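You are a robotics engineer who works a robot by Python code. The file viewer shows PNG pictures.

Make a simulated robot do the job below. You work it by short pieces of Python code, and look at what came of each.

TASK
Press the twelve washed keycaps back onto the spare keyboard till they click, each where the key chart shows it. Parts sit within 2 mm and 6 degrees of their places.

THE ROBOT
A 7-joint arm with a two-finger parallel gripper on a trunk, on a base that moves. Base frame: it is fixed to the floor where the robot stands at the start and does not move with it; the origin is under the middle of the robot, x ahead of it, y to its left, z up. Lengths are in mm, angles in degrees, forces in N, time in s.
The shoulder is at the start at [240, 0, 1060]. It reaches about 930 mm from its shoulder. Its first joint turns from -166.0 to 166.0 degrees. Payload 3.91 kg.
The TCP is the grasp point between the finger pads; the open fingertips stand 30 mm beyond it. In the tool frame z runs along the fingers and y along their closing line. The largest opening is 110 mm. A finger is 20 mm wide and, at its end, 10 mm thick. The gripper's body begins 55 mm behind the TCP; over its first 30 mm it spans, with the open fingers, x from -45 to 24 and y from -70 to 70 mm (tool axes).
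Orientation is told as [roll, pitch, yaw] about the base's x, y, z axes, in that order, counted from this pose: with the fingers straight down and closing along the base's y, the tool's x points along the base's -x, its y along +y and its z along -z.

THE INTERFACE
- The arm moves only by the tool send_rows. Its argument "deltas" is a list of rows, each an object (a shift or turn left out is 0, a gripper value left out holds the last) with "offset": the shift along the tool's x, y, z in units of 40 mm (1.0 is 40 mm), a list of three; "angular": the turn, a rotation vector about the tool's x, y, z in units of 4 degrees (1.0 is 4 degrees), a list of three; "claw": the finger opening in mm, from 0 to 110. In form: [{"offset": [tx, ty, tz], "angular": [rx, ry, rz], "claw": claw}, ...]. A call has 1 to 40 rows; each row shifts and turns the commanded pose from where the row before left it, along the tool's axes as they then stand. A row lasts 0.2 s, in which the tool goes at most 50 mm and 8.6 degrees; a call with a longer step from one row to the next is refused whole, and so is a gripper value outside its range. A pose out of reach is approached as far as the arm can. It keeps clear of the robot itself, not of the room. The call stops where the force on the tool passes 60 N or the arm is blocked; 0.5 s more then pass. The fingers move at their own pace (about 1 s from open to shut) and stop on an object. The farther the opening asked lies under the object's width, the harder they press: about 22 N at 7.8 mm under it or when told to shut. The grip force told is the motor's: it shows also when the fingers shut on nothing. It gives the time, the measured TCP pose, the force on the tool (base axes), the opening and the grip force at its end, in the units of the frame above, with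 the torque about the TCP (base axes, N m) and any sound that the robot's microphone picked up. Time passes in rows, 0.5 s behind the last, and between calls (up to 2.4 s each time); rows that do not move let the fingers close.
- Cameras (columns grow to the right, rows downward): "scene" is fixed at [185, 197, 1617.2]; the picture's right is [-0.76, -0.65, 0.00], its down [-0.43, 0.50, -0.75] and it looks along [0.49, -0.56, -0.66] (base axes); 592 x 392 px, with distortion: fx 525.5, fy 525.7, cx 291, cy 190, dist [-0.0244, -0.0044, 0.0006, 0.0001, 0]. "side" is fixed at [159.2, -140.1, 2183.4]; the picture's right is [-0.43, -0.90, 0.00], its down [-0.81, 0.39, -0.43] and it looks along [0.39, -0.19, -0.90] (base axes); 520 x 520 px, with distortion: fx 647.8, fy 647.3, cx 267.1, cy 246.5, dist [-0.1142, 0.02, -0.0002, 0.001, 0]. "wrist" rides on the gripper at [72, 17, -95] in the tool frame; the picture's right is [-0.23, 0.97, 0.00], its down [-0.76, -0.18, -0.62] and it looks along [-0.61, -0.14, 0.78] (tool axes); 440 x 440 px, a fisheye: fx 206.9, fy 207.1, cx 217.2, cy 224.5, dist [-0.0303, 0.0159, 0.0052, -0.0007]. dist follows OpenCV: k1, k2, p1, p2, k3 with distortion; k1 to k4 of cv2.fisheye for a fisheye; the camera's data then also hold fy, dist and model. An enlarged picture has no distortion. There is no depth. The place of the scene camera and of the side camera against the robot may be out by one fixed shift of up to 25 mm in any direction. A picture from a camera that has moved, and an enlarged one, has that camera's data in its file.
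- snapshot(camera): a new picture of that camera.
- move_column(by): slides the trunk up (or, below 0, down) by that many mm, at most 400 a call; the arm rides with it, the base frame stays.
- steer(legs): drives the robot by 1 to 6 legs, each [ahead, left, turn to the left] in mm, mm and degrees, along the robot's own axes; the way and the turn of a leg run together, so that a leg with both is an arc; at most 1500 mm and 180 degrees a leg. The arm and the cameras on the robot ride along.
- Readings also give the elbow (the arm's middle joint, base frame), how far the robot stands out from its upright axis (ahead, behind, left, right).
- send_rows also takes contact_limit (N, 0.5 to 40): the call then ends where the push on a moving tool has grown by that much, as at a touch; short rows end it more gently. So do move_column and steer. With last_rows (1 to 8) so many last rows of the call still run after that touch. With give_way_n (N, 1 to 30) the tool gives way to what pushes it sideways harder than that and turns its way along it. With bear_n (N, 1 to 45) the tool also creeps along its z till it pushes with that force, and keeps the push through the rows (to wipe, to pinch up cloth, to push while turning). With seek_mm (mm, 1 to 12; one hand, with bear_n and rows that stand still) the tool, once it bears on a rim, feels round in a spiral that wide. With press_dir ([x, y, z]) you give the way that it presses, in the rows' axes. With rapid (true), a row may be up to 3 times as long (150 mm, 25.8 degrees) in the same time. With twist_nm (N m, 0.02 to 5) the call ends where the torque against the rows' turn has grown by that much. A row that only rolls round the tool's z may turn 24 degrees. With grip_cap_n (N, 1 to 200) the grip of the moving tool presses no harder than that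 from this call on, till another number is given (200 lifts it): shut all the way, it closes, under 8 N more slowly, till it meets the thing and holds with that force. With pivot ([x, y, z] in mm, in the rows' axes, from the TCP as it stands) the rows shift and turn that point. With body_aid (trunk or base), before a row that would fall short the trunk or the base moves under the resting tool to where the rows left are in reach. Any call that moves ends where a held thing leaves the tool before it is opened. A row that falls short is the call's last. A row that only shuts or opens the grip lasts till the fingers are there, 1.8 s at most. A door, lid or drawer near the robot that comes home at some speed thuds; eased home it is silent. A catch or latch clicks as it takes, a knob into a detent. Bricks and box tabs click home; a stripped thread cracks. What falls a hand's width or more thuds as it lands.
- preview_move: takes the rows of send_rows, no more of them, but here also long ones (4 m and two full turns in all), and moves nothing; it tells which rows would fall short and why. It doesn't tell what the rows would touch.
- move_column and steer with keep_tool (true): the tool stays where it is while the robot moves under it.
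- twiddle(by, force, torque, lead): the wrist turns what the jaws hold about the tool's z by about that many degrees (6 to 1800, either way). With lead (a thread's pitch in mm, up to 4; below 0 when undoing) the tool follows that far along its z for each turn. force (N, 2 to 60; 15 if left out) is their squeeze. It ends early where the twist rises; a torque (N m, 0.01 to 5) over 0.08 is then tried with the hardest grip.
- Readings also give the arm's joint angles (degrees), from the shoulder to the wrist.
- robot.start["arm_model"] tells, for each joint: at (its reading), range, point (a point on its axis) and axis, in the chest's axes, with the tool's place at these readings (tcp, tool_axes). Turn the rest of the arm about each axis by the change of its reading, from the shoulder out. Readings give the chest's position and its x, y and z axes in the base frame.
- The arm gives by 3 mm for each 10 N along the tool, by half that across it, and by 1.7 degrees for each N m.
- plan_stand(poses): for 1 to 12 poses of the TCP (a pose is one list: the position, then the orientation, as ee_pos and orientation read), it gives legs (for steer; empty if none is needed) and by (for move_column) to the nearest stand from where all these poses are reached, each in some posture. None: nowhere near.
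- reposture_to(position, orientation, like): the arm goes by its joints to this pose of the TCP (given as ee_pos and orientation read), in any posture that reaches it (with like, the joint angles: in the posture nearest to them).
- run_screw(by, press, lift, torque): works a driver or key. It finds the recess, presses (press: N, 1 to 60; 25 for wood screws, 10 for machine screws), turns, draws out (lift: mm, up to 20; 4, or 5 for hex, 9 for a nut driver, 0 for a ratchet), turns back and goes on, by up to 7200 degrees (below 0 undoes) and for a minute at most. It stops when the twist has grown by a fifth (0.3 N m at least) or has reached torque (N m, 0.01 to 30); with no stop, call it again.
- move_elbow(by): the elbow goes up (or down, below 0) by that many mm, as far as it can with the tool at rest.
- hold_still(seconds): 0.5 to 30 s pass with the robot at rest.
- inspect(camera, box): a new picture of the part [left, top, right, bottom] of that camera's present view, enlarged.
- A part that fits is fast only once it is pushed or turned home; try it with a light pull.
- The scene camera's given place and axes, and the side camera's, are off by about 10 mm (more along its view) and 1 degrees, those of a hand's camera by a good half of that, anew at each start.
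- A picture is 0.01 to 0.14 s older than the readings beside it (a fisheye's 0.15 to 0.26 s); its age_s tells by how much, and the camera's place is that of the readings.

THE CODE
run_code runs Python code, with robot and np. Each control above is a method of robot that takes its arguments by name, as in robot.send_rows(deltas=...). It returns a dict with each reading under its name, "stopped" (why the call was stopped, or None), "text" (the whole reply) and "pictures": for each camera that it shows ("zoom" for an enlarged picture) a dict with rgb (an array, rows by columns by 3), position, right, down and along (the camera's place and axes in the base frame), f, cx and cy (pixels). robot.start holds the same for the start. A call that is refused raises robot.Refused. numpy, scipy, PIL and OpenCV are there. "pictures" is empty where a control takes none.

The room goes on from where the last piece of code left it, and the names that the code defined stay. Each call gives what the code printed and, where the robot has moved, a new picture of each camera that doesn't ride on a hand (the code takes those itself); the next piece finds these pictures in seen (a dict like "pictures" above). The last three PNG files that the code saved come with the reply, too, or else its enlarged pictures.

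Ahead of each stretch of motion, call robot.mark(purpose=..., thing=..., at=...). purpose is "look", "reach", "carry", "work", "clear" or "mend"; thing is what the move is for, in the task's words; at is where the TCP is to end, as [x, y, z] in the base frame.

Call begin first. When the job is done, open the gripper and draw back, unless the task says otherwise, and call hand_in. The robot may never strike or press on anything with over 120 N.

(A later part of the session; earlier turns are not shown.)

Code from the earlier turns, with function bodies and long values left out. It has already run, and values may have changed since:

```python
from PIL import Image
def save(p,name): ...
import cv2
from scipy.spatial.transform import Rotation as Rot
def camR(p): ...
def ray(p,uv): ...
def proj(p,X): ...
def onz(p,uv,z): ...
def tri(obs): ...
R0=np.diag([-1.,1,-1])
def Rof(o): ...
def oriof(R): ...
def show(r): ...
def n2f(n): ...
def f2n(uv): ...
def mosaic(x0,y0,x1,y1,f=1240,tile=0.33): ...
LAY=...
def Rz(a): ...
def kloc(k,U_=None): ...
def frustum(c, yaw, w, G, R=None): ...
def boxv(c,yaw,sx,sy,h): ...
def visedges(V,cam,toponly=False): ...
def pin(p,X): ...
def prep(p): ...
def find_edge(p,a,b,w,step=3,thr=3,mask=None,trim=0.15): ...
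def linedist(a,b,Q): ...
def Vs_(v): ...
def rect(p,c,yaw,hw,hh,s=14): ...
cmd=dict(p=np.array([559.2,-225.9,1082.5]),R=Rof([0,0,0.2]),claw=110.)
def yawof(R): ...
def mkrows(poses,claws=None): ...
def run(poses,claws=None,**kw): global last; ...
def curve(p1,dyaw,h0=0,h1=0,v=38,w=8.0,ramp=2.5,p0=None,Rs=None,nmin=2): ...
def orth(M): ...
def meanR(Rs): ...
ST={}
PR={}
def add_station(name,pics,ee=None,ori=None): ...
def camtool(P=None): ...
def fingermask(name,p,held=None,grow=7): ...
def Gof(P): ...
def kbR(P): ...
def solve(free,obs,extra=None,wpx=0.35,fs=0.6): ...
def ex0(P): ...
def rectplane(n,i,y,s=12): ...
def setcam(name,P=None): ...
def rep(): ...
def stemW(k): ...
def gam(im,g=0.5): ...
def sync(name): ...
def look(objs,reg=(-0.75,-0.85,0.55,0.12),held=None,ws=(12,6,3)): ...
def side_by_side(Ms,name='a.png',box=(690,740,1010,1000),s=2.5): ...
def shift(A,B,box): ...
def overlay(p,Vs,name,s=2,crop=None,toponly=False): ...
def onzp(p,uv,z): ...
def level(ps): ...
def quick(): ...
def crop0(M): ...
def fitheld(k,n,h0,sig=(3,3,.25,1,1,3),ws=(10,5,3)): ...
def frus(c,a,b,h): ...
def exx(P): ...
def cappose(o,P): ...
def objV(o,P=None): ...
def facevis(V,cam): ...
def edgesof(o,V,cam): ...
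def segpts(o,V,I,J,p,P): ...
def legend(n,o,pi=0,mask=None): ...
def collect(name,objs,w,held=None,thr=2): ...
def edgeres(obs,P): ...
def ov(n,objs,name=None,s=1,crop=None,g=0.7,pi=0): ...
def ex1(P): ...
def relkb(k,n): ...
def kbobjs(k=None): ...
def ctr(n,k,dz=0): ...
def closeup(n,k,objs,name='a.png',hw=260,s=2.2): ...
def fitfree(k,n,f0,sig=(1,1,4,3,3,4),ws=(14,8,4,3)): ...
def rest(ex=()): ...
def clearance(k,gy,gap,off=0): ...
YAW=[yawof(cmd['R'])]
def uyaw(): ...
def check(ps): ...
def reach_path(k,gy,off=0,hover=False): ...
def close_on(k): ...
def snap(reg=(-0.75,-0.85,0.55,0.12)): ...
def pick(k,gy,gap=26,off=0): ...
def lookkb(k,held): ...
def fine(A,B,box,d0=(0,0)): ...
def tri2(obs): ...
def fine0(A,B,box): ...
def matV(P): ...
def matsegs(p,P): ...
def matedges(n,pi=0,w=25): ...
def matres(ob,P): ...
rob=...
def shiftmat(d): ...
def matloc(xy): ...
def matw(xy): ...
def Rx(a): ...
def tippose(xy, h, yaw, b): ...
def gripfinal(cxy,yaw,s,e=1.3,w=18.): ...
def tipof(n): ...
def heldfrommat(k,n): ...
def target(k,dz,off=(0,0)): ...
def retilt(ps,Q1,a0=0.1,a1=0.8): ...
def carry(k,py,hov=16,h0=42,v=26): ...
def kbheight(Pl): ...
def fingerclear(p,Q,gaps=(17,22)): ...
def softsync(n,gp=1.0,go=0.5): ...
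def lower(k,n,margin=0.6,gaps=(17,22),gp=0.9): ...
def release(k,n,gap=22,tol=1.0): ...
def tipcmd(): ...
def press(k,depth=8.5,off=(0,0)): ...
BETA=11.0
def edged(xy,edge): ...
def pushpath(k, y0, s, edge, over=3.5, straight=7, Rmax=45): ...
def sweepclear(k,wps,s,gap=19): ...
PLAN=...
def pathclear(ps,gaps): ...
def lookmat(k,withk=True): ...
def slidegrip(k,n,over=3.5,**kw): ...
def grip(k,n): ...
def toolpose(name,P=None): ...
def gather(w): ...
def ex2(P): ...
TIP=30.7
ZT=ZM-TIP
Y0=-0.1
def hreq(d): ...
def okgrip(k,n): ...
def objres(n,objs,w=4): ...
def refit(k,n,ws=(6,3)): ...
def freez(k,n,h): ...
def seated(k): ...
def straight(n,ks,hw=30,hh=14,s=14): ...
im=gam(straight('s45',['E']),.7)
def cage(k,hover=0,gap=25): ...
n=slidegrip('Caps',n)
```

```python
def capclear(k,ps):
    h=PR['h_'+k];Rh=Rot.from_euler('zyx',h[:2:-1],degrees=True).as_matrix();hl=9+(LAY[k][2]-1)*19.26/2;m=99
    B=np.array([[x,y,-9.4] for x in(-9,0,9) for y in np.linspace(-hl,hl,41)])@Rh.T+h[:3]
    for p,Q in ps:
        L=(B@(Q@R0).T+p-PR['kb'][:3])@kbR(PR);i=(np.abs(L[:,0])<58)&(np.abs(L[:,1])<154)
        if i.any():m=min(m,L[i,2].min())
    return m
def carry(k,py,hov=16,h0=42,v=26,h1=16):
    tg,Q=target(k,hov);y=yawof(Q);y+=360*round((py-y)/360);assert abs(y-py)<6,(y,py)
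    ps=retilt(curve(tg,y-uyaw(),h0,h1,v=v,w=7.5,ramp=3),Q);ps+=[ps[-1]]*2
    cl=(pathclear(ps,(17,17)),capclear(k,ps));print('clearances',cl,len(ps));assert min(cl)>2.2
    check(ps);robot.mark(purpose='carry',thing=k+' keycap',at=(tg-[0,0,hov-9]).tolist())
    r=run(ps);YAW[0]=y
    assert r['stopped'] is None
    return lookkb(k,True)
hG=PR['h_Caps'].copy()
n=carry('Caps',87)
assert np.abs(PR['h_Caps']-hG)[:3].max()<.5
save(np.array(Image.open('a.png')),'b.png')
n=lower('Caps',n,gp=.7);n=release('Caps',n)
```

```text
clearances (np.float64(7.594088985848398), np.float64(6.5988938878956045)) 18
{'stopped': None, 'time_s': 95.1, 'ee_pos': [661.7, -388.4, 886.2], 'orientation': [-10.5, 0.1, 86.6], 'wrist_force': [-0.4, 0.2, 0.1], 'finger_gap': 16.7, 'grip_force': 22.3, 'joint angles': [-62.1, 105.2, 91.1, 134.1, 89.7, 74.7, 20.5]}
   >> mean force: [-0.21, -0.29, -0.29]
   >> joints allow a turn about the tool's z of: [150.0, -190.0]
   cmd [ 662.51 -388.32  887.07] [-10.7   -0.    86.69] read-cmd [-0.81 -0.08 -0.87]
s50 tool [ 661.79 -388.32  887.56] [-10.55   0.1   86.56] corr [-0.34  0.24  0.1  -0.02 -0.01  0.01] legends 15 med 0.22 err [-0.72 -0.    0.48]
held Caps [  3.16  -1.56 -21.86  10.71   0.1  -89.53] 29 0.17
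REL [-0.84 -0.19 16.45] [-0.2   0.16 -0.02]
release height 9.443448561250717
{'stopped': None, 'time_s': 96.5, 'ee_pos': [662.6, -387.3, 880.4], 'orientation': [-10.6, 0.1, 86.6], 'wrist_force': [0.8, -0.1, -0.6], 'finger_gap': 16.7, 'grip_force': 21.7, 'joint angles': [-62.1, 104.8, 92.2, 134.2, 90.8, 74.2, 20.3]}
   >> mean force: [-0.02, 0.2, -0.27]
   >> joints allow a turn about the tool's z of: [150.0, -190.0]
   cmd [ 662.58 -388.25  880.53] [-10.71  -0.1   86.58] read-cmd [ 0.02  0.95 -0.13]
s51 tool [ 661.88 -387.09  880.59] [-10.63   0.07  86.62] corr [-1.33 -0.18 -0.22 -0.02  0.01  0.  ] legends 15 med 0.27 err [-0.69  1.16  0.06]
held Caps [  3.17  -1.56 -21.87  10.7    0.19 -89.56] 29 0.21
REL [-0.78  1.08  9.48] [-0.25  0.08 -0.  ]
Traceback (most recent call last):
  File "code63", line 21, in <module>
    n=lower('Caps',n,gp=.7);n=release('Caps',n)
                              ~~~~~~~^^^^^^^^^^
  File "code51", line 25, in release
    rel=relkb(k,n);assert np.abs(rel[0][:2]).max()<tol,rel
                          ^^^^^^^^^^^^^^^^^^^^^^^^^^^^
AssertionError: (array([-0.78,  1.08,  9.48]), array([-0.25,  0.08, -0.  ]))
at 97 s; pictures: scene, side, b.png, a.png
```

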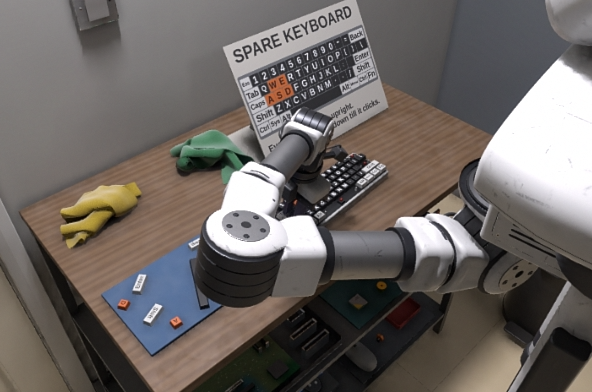

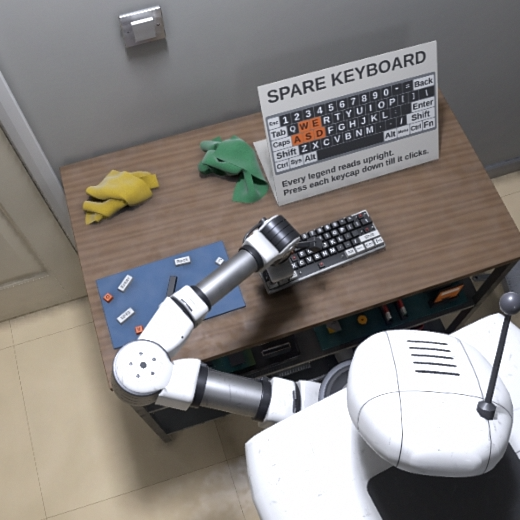

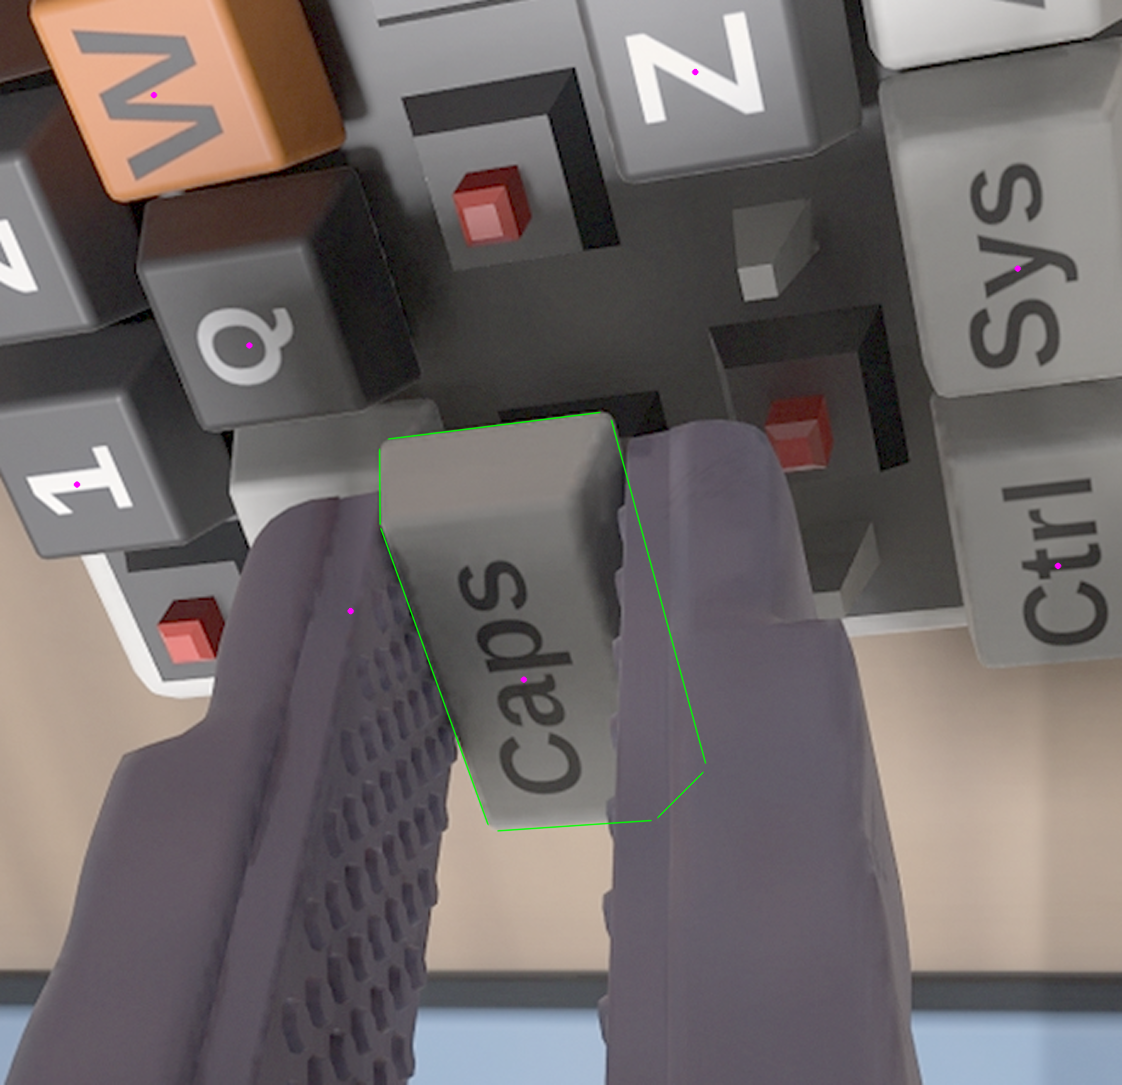

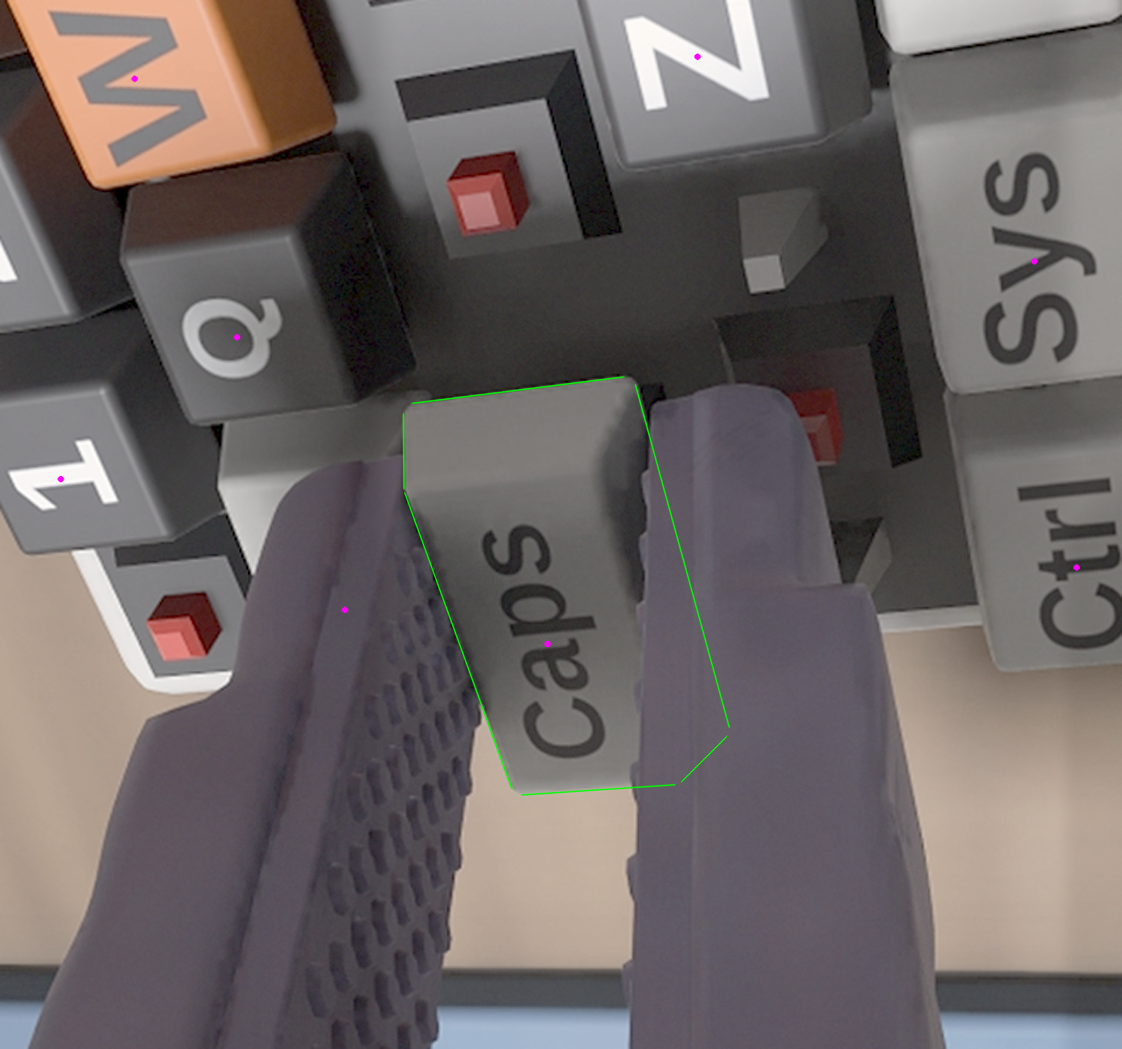

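```python
def nudge(k,n,tol=0.75,g=0.8,tries=3):
    for i in range(tries):
        rel=relkb(k,n)
        if np.abs(rel[0][:2]).max()<tol:break
        d=-g*kbR(PR)@(rel[0]*[1,1,0]);p=cmd['p'].copy()
        r=run([(p+d,cmd['R'])]*3);cmd['p']=p;n=lookkb(k,True)
    return n
n=nudge('Caps',n);n=release('Caps',n)
assert seated('Caps')
save(np.array(Image.open('a.png')),'b.png')
softsync(n,.5,.3);n=press('Caps')
fitfree('W',n,[0,0,0,0,0,1],sig=(1,1,.5,1,1,6),ws=(10,6,3))
```

```text
{'stopped': None, 'time_s': 97.2, 'ee_pos': [663.2, -387.9, 880.4], 'orientation': [-10.6, 0.0, 86.7], 'wrist_force': [0.3, 0.8, 1.1], 'finger_gap': 16.7, 'grip_force': 21.9, 'joint angles': [-61.8, 104.8, 92.2, 134.0, 90.8, 74.3, 20.2]}
   >> mean force: [0.33, 0.19, -0.01]
   >> joints allow a turn about the tool's z of: [150.0, -190.0]
   cmd [ 663.16 -389.14  880.53] [-10.71  -0.1   86.58] read-cmd [ 0.04  1.24 -0.13]
s52 tool [ 662.76 -388.09  880.59] [-10.67   0.06  86.65] corr [-0.5  -0.45  0.11 -0.04  0.   -0.01] legends 15 med 0.24 err [0.19 0.16 0.06]
held Caps [  3.16  -1.56 -21.87  10.71   0.27 -89.66] 29 0.22
REL [0.16 0.12 9.48] [-0.33  0.05 -0.07]
{'stopped': None, 'time_s': 98.0, 'ee_pos': [663.2, -387.9, 880.4], 'orientation': [-10.6, 0.0, 86.7], 'wrist_force': [-0.4, -0.1, -0.4], 'finger_gap': 21.7, 'grip_force': 0.0, 'joint angles': [-61.8, 104.8, 92.2, 134.0, 90.8, 74.3, 20.2]}
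   >> mean force: [0.01, -0.16, -0.21]
   >> joints allow a turn about the tool's z of: [150.0, -190.0]
   cmd [ 662.58 -388.25  880.53] [-10.71  -0.1   86.58] read-cmd [ 0.62  0.35 -0.13]
s53 tool [ 662.81 -388.12  880.62] [-10.67   0.07  86.65] corr [-0.45 -0.49  0.1  -0.04 -0.   -0.  ] legends 15 med 0.24 err [0.24 0.12 0.09]
free Caps [-0.09  0.1   1.05 -1.26  0.27  0.07] 55 0.1
{'stopped': None, 'time_s': 100.5, 'ee_pos': [667.7, -386.8, 879.9], 'orientation': [-0.4, 0.3, 87.2], 'wrist_force': [-0.8, 1.6, 22.8], 'finger_gap': 0.1, 'grip_force': 17.6, 'joint angles': [-58.4, 104.0, 93.0, 126.2, 80.5, 79.1, 26.4]}
   >> joints allow a turn about the tool's z of: [140.0, -200.0]
   >> heard: snap
   cmd [ 668.25 -385.39  872.1 ] [ 0.    0.   87.06] read-cmd [-0.55 -1.41  7.8 ]
s54 tool [ 668.14 -386.19  880.29] [-0.45  0.25 87.2 ] corr [-0.13  0.24  0.42 -0.01 -0.01  0.02] legends 14 med 0.28 err [-0.12 -0.8   8.19]
tip rel [ 0.16 -0.94 -0.3 ]
PLACED ['Tab', 'E', 'W', 'Caps']
free W [-0.03  0.   -0.07 -0.15  0.1   1.66] 56 0.13
at 101 s; pictures: scene, side, b.png, a.png
```

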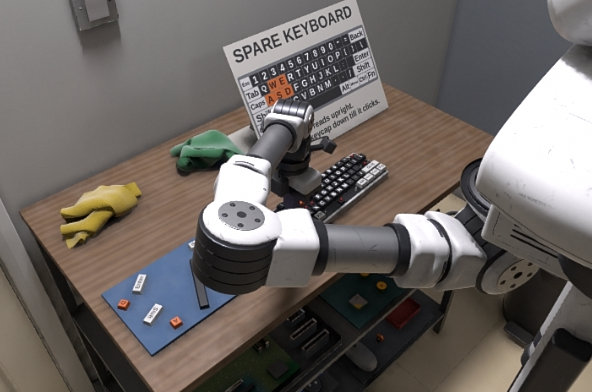

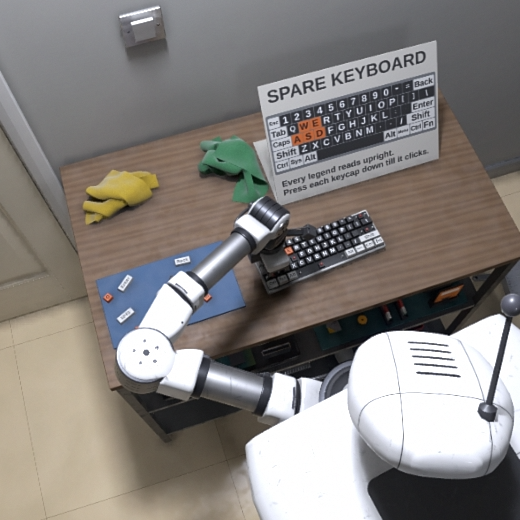

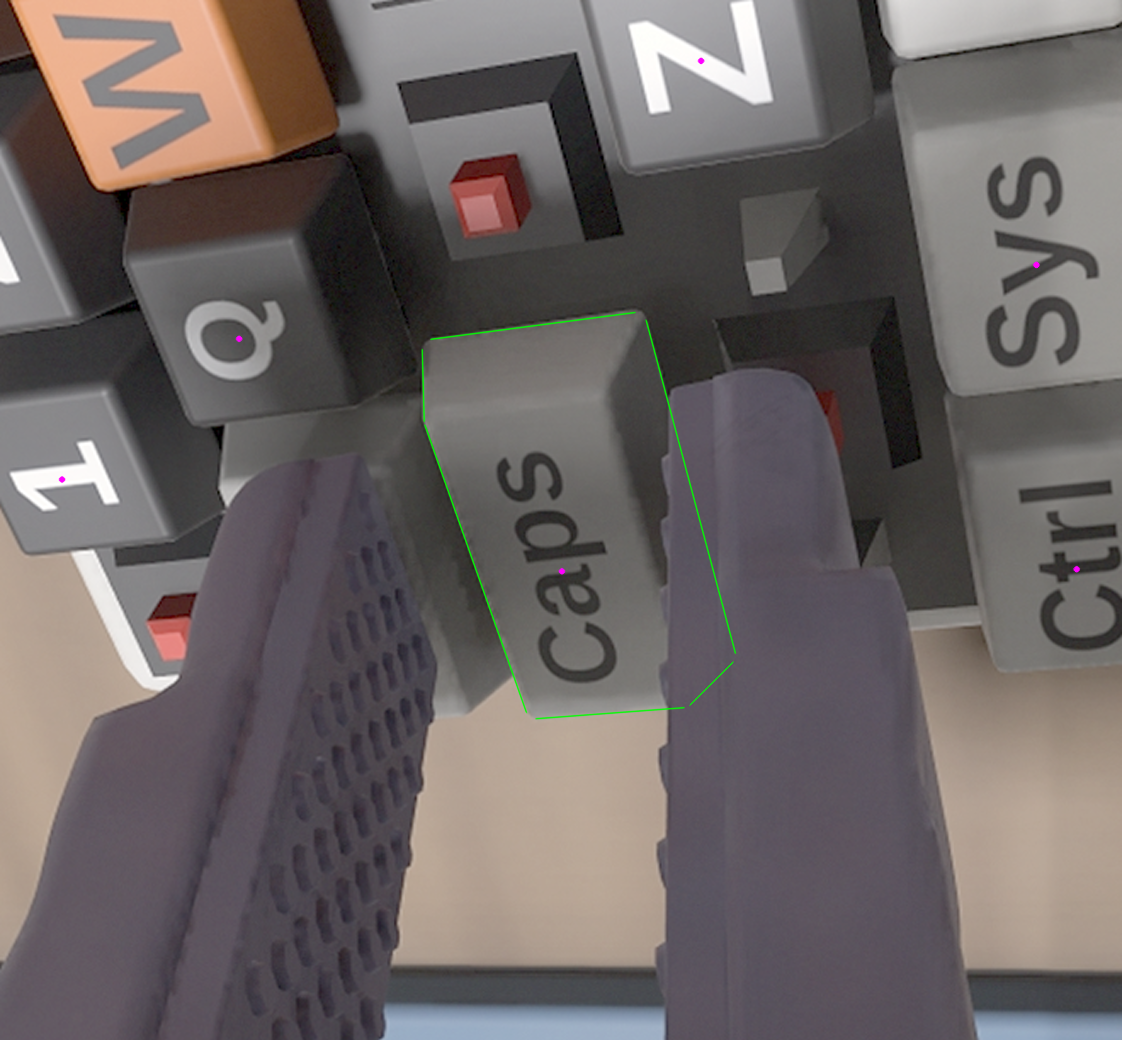

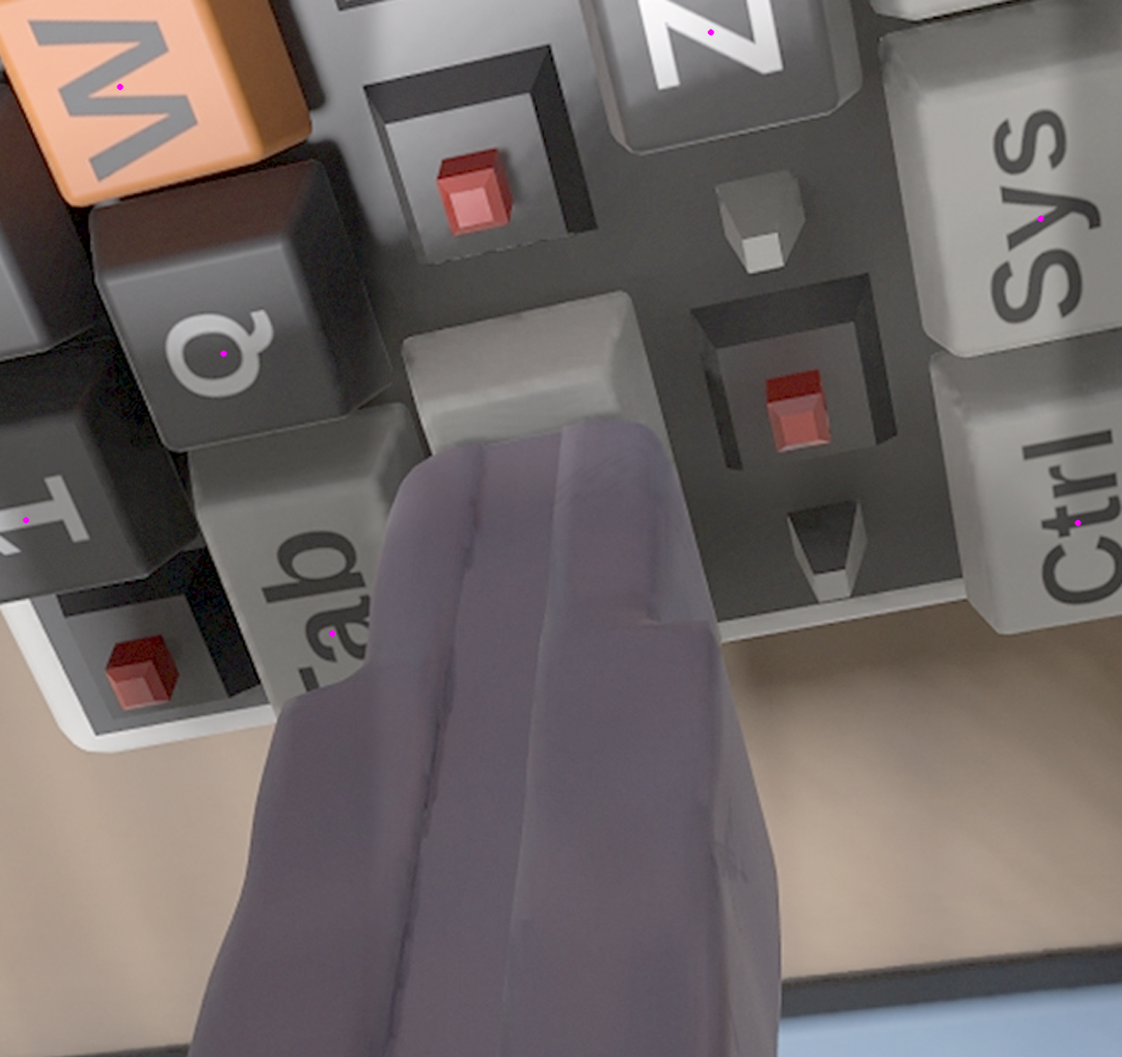

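```python
n=cage('D',hover=12)
c=PR['c_D'];save(gam(rect(ST[n]['pics'][0],np.r_[c[:2],PR['zc'][0]],c[2],10,10,20)),'b.png')
objres(n,rest())
```

```text
keyboard clearance 8.785959018850296 18
{'stopped': None, 'time_s': 104.4, 'ee_pos': [771.6, -38.3, 875.9], 'orientation': [10.8, -0.1, 115.1], 'wrist_force': [-0.5, -0.7, 0.4], 'finger_gap': 25.0, 'grip_force': 0.1, 'joint angles': [-67.9, 98.6, 99.1, 72.4, 73.8, 93.7, 61.8]}
   >> mean force: [-0.01, 0.09, -0.11]
   >> joints allow a turn about the tool's z of: [110.0, -250.0]
   cmd [769.79 -37.95 875.66] [ 11.     0.   115.56] read-cmd [ 1.81 -0.35  0.24]
s55 tool [772.1  -38.34 875.94] [ 10.9   -0.12 114.96] corr [ 0.54 -0.24  0.19  0.    0.09 -0.2 ] n 282 1.39 mat 44 0.79 err [ 2.31 -0.39  0.29]
   tip on mat [ 34.37 131.71] h 18.48
refit D [764.6  -40.44 -64.44] -> [764.6  -40.01 -64.88] 82 0.25 legend
   cap in tool [   1.57   -0.05  -39.91  -10.9     0.12 -179.83]
    ('mat', 'A') 42 1.23
    ('mat', 'D') legend [-0.79  0.41]
    ('mat', 'D') 58 0.2
    ('mat', 'Enter') 47 2.28
    ('mat', 'Shift') legend [-1.53  1.13]
    ('mat', 'Shift') 83 0.57
at 104 s; pictures: scene, side, a.png, b.png
```

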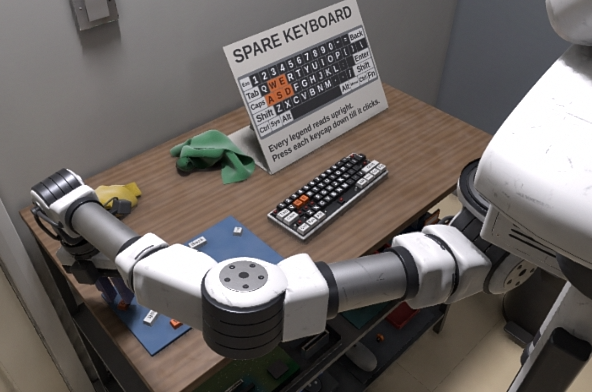

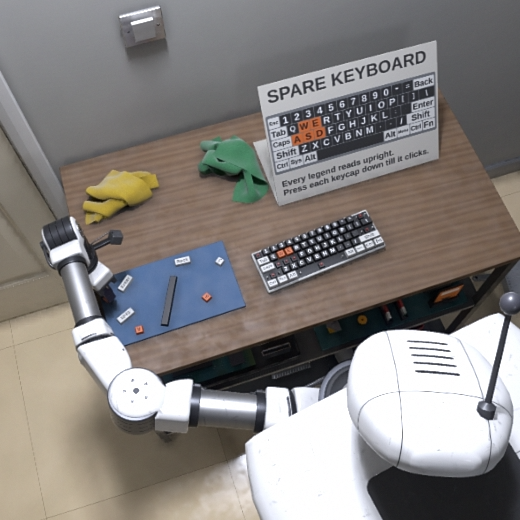

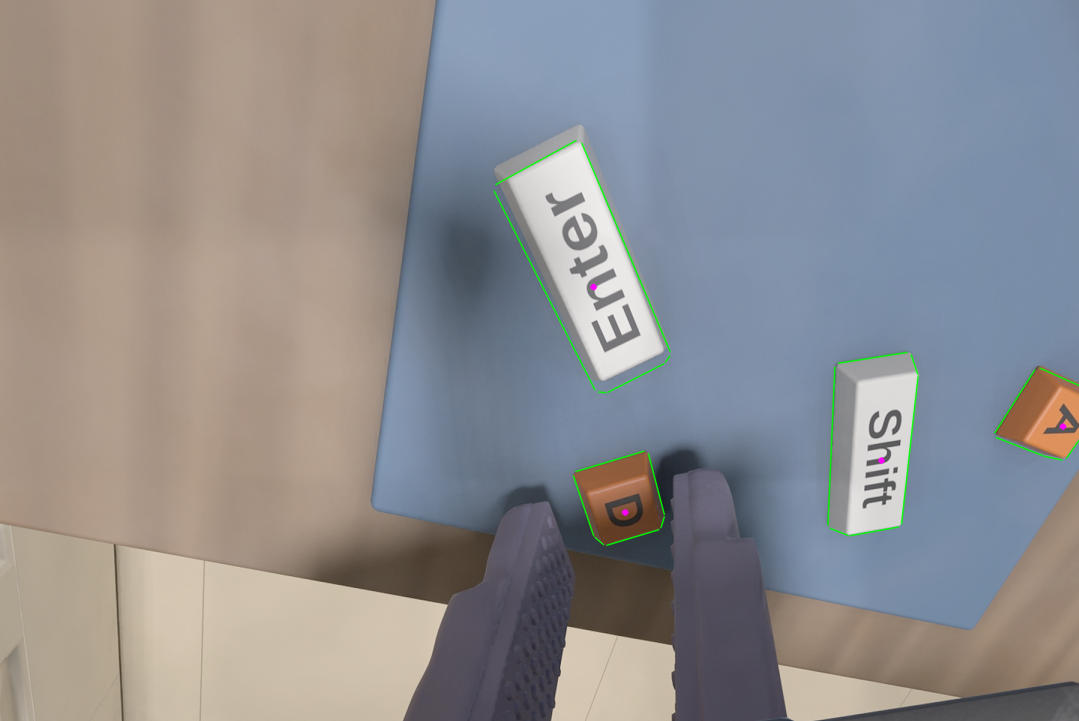

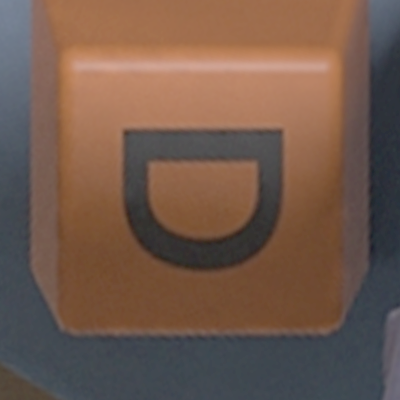

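```python
PR['c_D'][2]-=90;PLAN['D']=(270,-1,90,267)
X=onzp(ST[n]['pics'][0],np.array((592,271))/.6,PR['zc'][0]);PR['c_Enter'][:2]=X[:2];refit('Enter',n)
for it in range(2):
    obs=collect(n,rest(),4);ob=matedges(n,0,18);c0={k:PR['c_'+k].copy() for k in('D','Enter','Shift','A')}
    solve(['st_'+n]+['c_'+k for k in c0],obs,lambda P:np.r_[0.35*rob(matres(ob,P)),np.concatenate([(P['c_'+k]-c0[k])/(3 if k=='Enter' else .6) for k in c0])])
t,R=toolpose(n);print(t,oriof(R),PR['st_'+n],t-cmd['p'],np.median(np.abs(matres(ob,PR))));objres(n,rest())
for k in c0:print(k,PR['c_'+k],matloc(PR['c_'+k]))
ims=[]
for k,x in(('D',n),('Enter',n),('Shift',n),('A','s1'),('Esc','s47'),('Back','s47'),('S','s15')):
    c=PR['c_'+k];setcam(x);ims.append(gam(rect(ST[x]['pics'][0],np.r_[c[:2],PR['zc'][0]],c[2],10*LAY[k][2],10,7),.7))
save(np.concatenate(ims,1),'a.png')
w=pushpath('D',PR['c_D'][2]+270,-1,90);print(len(w),sweepclear('D',w,-1))
PR['h_D']=np.array([0,1.5,-21.8,-10.7,0,90]);tg,Q=target('D',13)
g,Qg=tippose(*w[-1],-BETA)
print(robot.preview_move(deltas=mkrows([(g,Qg),(g+[0,0,40],Qg),((g+tg)/2+[0,0,30],Rof([11,0,220])),(tg+[0,0,10],Q),(tg,Q),(tg,Rof([0,0,267]))]))['text'])
```

```text
refit Enter [779.41 -87.92  35.63] -> [779.32 -87.64  34.11] 114 0.46 legend
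[771.87 -37.94 876.23] [ 10.82  -0.07 115.16] [ 0.31  0.16  0.49 -0.01  0.    0.01] [2.08 0.01 0.58] 0.14327024876590297
    ('mat', 'A') 46 0.11
    ('mat', 'D') legend [-1.05  0.35]
    ('mat', 'D') 58 0.14
    ('mat', 'Enter') legend [0.77 1.93]
    ('mat', 'Enter') 90 0.14
    ('mat', 'Shift') legend [-1.05  0.42]
    ('mat', 'Shift') 83 0.69
D [ 764.4   -39.5  -154.78] [ 31.76 132.59]
Enter [779.31 -87.18  34.3 ] [52.12 86.99]
Shift [707.18 -60.01 197.45] [-22.68 105.55]
A [ 664.56  -74.85 -189.83] [-63.28  85.84]
12 (7.7, 'Enter')
every row is in reach
at 104 s; pictures: scene, side, a.png
```

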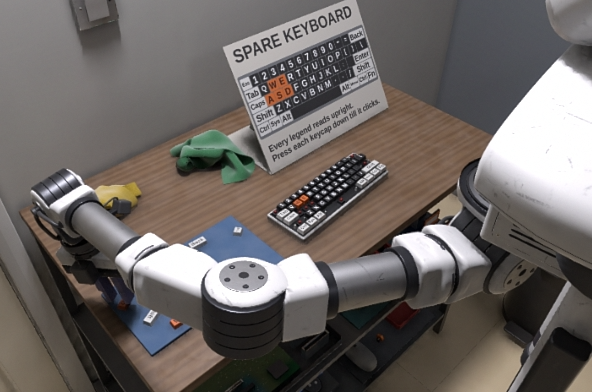

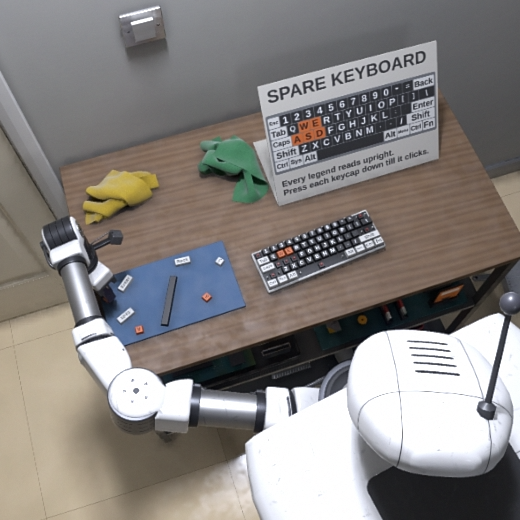

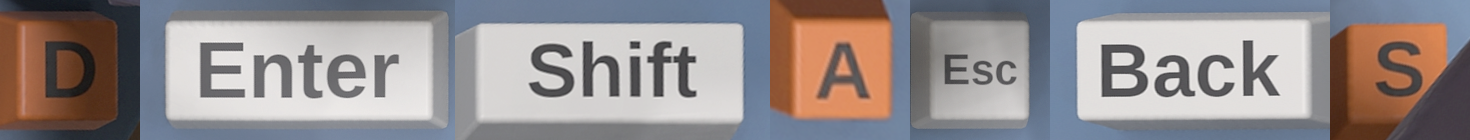

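```python
def slidegrip(k,n,over=3.5,gap=19.5,**kw):
    dl,s,edge,py=PLAN[k];softsync(n,.7,.4);c=PR['c_'+k].copy();w=pushpath(k,c[2]+dl,s,edge,over,**kw)
    h0=tipof(n)[2]-ZT;pre_=[tippose(c,h,c[2]+dl,s*BETA) for h in(16,11.5,7.5,5.9)] if h0>10 else []
    ps=pre_+[tippose(c,5.4,c[2]+dl,s*BETA)]+[tippose(q,h,y,s*BETA) for q,h,y in w];ps+=[ps[-1]]*2;check(ps)
    robot.mark(purpose='work',thing=k+' keycap',at=ps[-1][0].tolist())
    r=run(ps,[None]*len(pre_)+[gap]*(len(ps)-len(pre_)));YAW[0]=w[-1][2];assert r['stopped'] is None
    n=lookmat(k,False);T=tipof(n);PR['c_'+k]=np.r_[T[:2]-Rz(YAW[0])[:2,1]*s*0.5+Rz(YAW[0])[:2,0]*np.sign(w[-1][2]-c[2]-dl)*s*min(1.5,abs(w[-1][2]-c[2]-dl)/25),YAW[0]-dl];refit(k,n,ws=(14,8,4,3))
    report(k,n);return n
def report(k,n):
    T=tipof(n);edge=PLAN[k][2]
    print('   edge distance: tip',edged(T,edge).round(2),'cap',edged(PR['c_'+k],edge).round(2),'e',round(17.7/2*np.sin(np.radians(BETA))-(T[2]-ZT),2),'cap in tool',heldfrommat(k,n))
    ov(n,rest(),'b.png',s=1.3,g=.5,crop=(650,500,1450,1202))
n=slidegrip('D',n)
assert okgrip('D',n)
nG=grip('D',n)
```

```text
{'stopped': None, 'time_s': 108.9, 'ee_pos': [768.7, -23.7, 856.2], 'orientation': [11.1, -0.2, 173.2], 'wrist_force': [0.0, 0.3, 0.0], 'finger_gap': 19.2, 'grip_force': 0.1, 'joint angles': [-73.3, 97.7, 100.6, 74.5, 68.7, 83.7, 8.5]}
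   >> mean force: [-0.04, -0.04, 0.0]
   >> joints allow a turn about the tool's z of: [160.0, -200.0]
   cmd [769.24 -22.18 857.86] [ 11.    0.  173.3] read-cmd [-0.54 -1.52 -1.66]
s56 tool [768.64 -22.33 856.53] [ 11.    -0.19 173.16] corr [ 0.22  0.94  0.23 -0.   -0.04 -0.01] n 146 0.42 mat 29 1.14 err [-0.59 -0.15 -1.34]
   tip on mat [ 33.85 144.38] h -0.93
refit D [769.29 -28.71 -96.7 ] -> [770.06 -28.98 -97.32] 28 0.15 NO legend
   edge distance: tip 5.62 cap 6.29 e 2.62 cap in tool [ -2.27   2.54 -20.64 -11.     0.19  89.52]
Traceback (most recent call last):
  File "code67", line 15, in <module>
    assert okgrip('D',n)
           ~~~~~~^^^^^^^
AssertionError
at 109 s; pictures: scene, side, b.png
```

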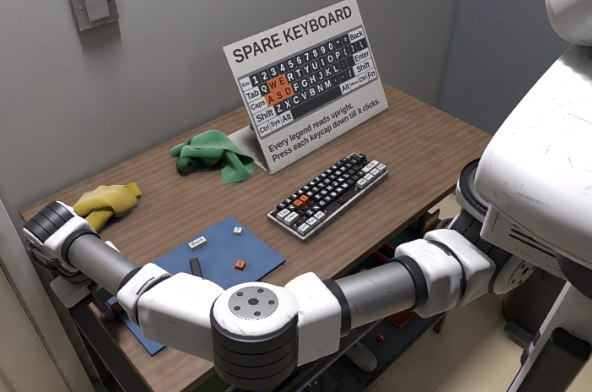

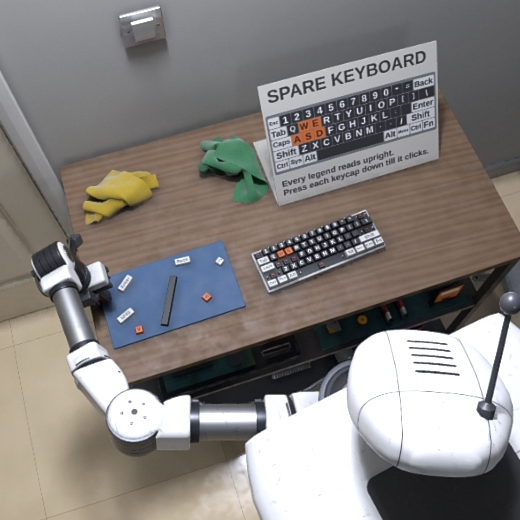

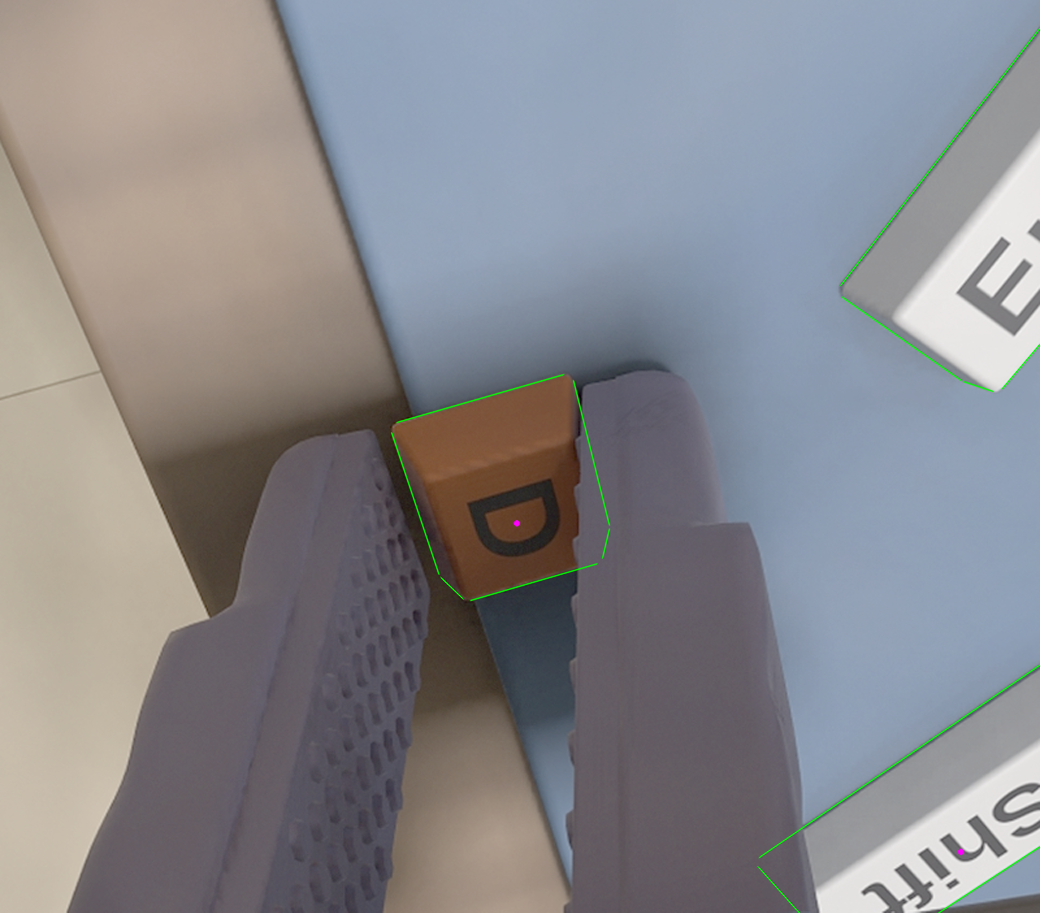

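```python
def fingermask(name,p,held=None,grow=7):
    t,R=toolpose(name);g=ST[name]['gap']/2;m=np.zeros(p['rgb'].shape[:2],np.uint8);B=[]
    gi,xa,xb=(g+.35,10,10.3) if grow<3 else (g-.5,10.5,12)
    for sg in(1,-1):
        B.append([[x,sg*y,z] for x in(-xa,xa) for y in(gi,g+11) for z in(30.7,0)])
        B.append([[x,sg*y,z] for x in(-xb,xb) for y,z in((gi,13),(g+14,13),(gi,-55),(g+19,-55))])
    B.append([[x,y,-55] for x in(-45,25) for y in(-70,70)])
    B=[np.array(b)@R.T+t for b in B]
    if held is not None:B.append(held)
    for b in B:cv2.fillConvexPoly(m,cv2.convexHull(np.round(pin(p,b)).astype(np.int32)),1)
    return cv2.dilate(m,np.ones((2*grow+1,2*grow+1),np.uint8))
def setdepth(k,n,e=1.15):
    e0=17.7/2*np.sin(np.radians(BETA))-(tipof(n)[2]-ZT);p=cmd['p'].copy();d=cmd['R']@[0,0,-(e0-e)]
    r=run([(p+d,cmd['R'])]*3);cmd['p']=p+.3*d
    n=lookmat(k,False);refit(k,n);report(k,n);return n
n=setdepth('D',n,1.2)
assert okgrip('D',n)
nG=grip('D',n)
```

```text
{'stopped': None, 'time_s': 109.6, 'ee_pos': [769.3, -23.4, 858.6], 'orientation': [11.1, -0.2, 173.2], 'wrist_force': [0.8, -0.1, -0.1], 'finger_gap': 19.2, 'grip_force': 0.0, 'joint angles': [-73.2, 97.8, 100.5, 74.2, 68.6, 83.8, 8.7]}
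   >> mean force: [0.24, -0.08, 0.02]
   >> joints allow a turn about the tool's z of: [160.0, -200.0]
   cmd [769.27 -21.92 859.25] [ 11.    0.  173.3] read-cmd [ 0.03 -1.48 -0.65]
s57 tool [769.32 -21.57 858.21] [ 10.92  -0.16 173.15] corr [-0.24  1.06 -0.37  0.03 -0.05 -0.03] n 137 0.9 mat 29 0.49 err [ 0.07  0.54 -0.07]
   tip on mat [ 34.45 145.26] h 0.75
refit D [770.06 -28.98 -97.32] -> [770.15 -28.53 -97.38] 52 0.11 legend
   edge distance: tip 4.74 cap 5.84 e 0.94 cap in tool [ -1.72   2.62 -22.36 -10.92   0.16  89.47]
{'stopped': None, 'time_s': 110.6, 'ee_pos': [769.3, -23.5, 858.7], 'orientation': [11.1, -0.2, 173.2], 'wrist_force': [-0.1, -0.6, 0.5], 'finger_gap': 17.2, 'grip_force': 22.3, 'joint angles': [-73.2, 97.8, 100.5, 74.2, 68.6, 83.8, 8.7]}
   >> mean force: [0.13, -0.05, 0.1]
   >> joints allow a turn about the tool's z of: [160.0, -200.0]
   cmd [769.25 -22.1  858.28] [ 11.    0.  173.3] read-cmd [ 0.05 -1.4   0.42]
held D [ -1.63   1.87 -22.16 -10.7    0.    90.23] 55 0.2
at 111 s; pictures: scene, side, b.png, c.png
```

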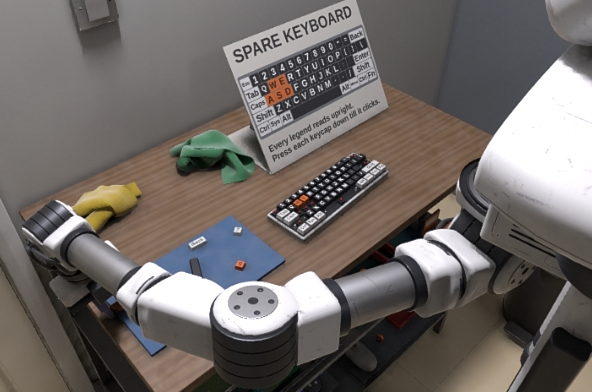

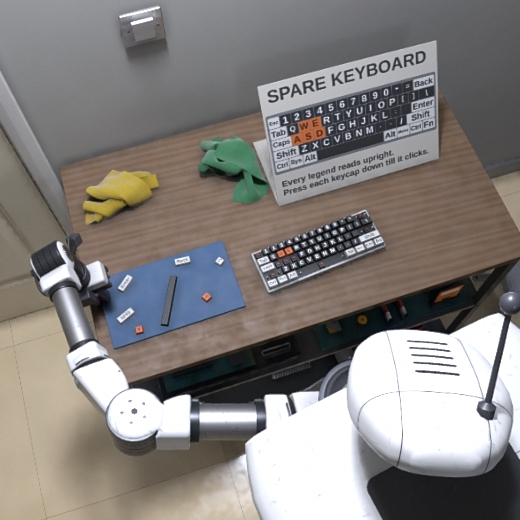

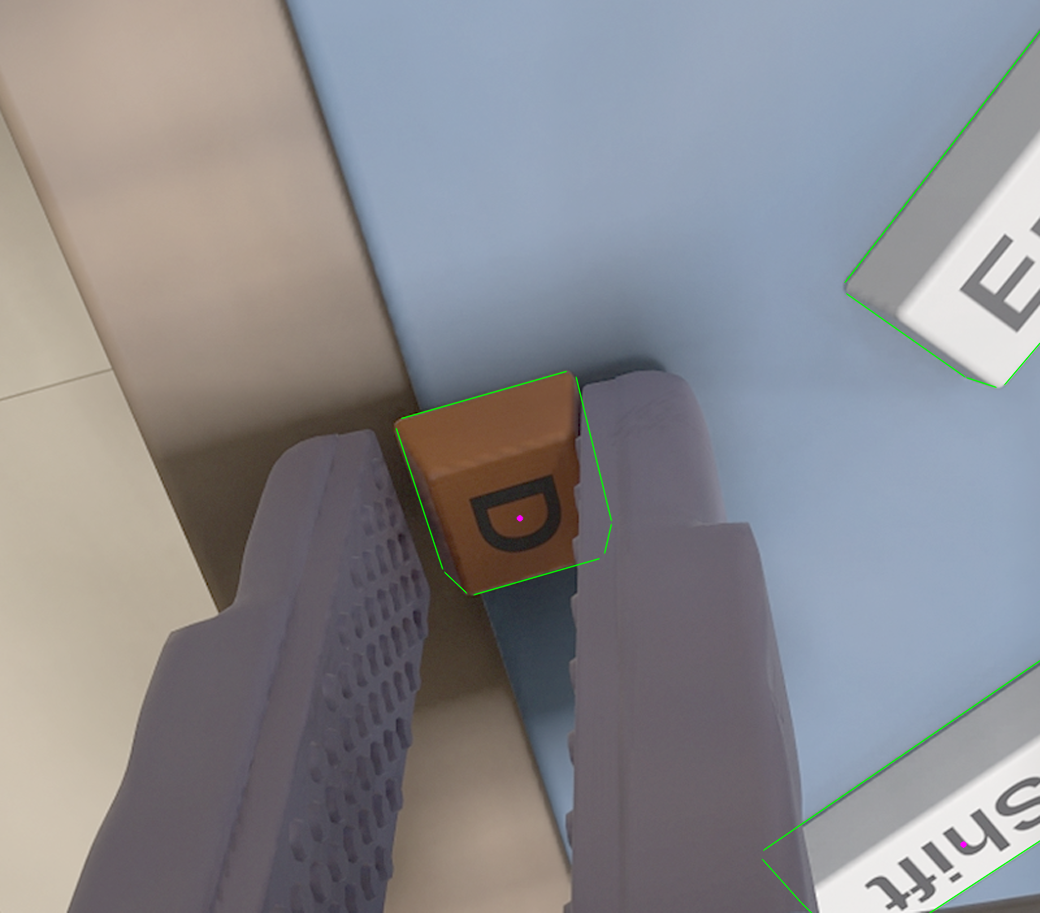

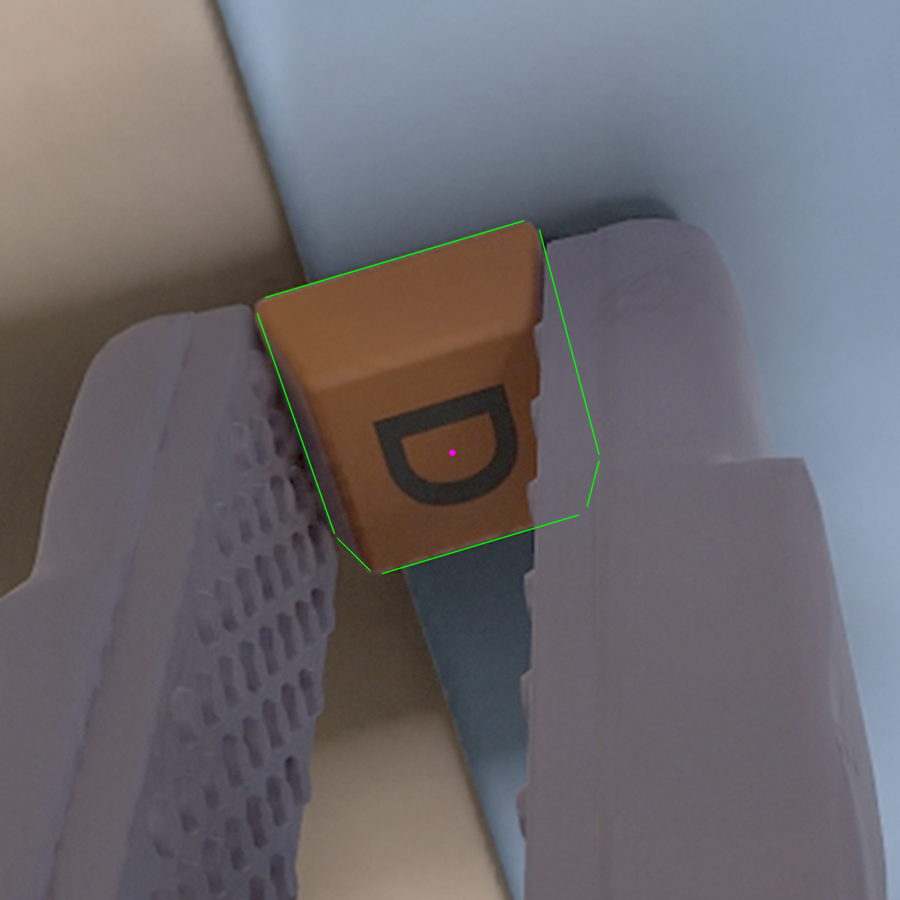

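```python
def matclear(k,ps,held=True,gap=17):
    X=np.array([[x,Y0+s*y,TIP] for s in(1,-1) for x in np.linspace(-10.3,10.3,8) for y in np.linspace(gap/2,gap/2+10.5,4)]);m=99
    if held:
        h=PR['h_'+k];Rh=Rot.from_euler('zyx',h[:2:-1],degrees=True).as_matrix();hl=9+(LAY[k][2]-1)*19.26/2
        X=np.r_[X,(np.array([[x,y,-9.4] for x in(-9,0,9) for y in np.linspace(-hl,hl,21)])@Rh.T+h[:3])@R0]
    for (p,Q),(p2,Q2) in zip(ps,ps[1:]):
        for a in(0,.25,.5,.75):
            P=(X@Q.T+p)*(1-a)+a*(X@Q2.T+p2)
            for _,j in rest((k,)):
                d=PR['c_'+j];u=np.abs((P[:,:2]-d[:2])@Rz(d[2])[:2,:2])-[9,9+(LAY[j][2]-1)*19.26/2]
                m=min(m,np.linalg.norm(np.maximum(np.c_[u,P[:,2]-PR['zc'][0]],0),axis=1).min())
    return m
def carry(k,py,hov=16,h0=42,v=26,h1=16):
    tg,Q=target(k,hov);y=yawof(Q);y+=360*round((py-y)/360);assert abs(y-py)<6,(y,py)
    ps=retilt(curve(tg,y-uyaw(),h0,h1,v=v,w=7.5,ramp=3),Q);ps+=[ps[-1]]*2
    cl=(pathclear(ps,(17,17)),capclear(k,ps),matclear(k,ps));print('clearances',cl,len(ps));assert min(cl)>2.8 and cl[2]>6
    check(ps);robot.mark(purpose='carry',thing=k+' keycap',at=(tg-[0,0,hov-10]).tolist())
    hG=PR['h_'+k].copy();r=run(ps);YAW[0]=y
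    assert r['stopped'] is None
    n=lookkb(k,True);print('slip in hand',PR['h_'+k]-hG);return n
cmd['p'][0]-=1.0
n=carry('D',267,hov=19,h0=58,h1=28,v=28)
```

```text
clearances (np.float64(6.811255999111168), np.float64(9.599088279372545), np.float64(14.963662905561307)) 24
{'stopped': None, 'time_s': 115.5, 'ee_pos': [660.6, -451.8, 891.0], 'orientation': [10.6, 0.2, -93.4], 'wrist_force': [-0.8, -0.1, -0.2], 'finger_gap': 17.2, 'grip_force': 22.3, 'joint angles': [-50.9, 108.6, 92.5, 132.3, 88.4, 73.6, -168.8]}
   >> mean force: [0.26, 0.22, -0.15]
   >> joints allow a turn about the tool's z of: [340.0, 0.0]
   cmd [ 658.98 -451.54  890.33] [ 10.7   -0.   -93.18] read-cmd [ 1.62 -0.26  0.67]
s59 tool [ 660.36 -451.62  891.13] [ 10.6    0.12 -93.35] corr [-0.15 -0.27 -0.39 -0.01  0.01  0.04] legends 12 med 0.24 err [ 1.38 -0.08  0.8 ]
held D [ -1.73   1.94 -22.16 -10.71   0.04  90.43] 55 0.17
REL [ 1.42  0.12 19.81] [0.16 0.12 0.02]
slip in hand [-0.11  0.07  0.   -0.02  0.04  0.2 ]
at 116 s; pictures: scene, side, a.png
```

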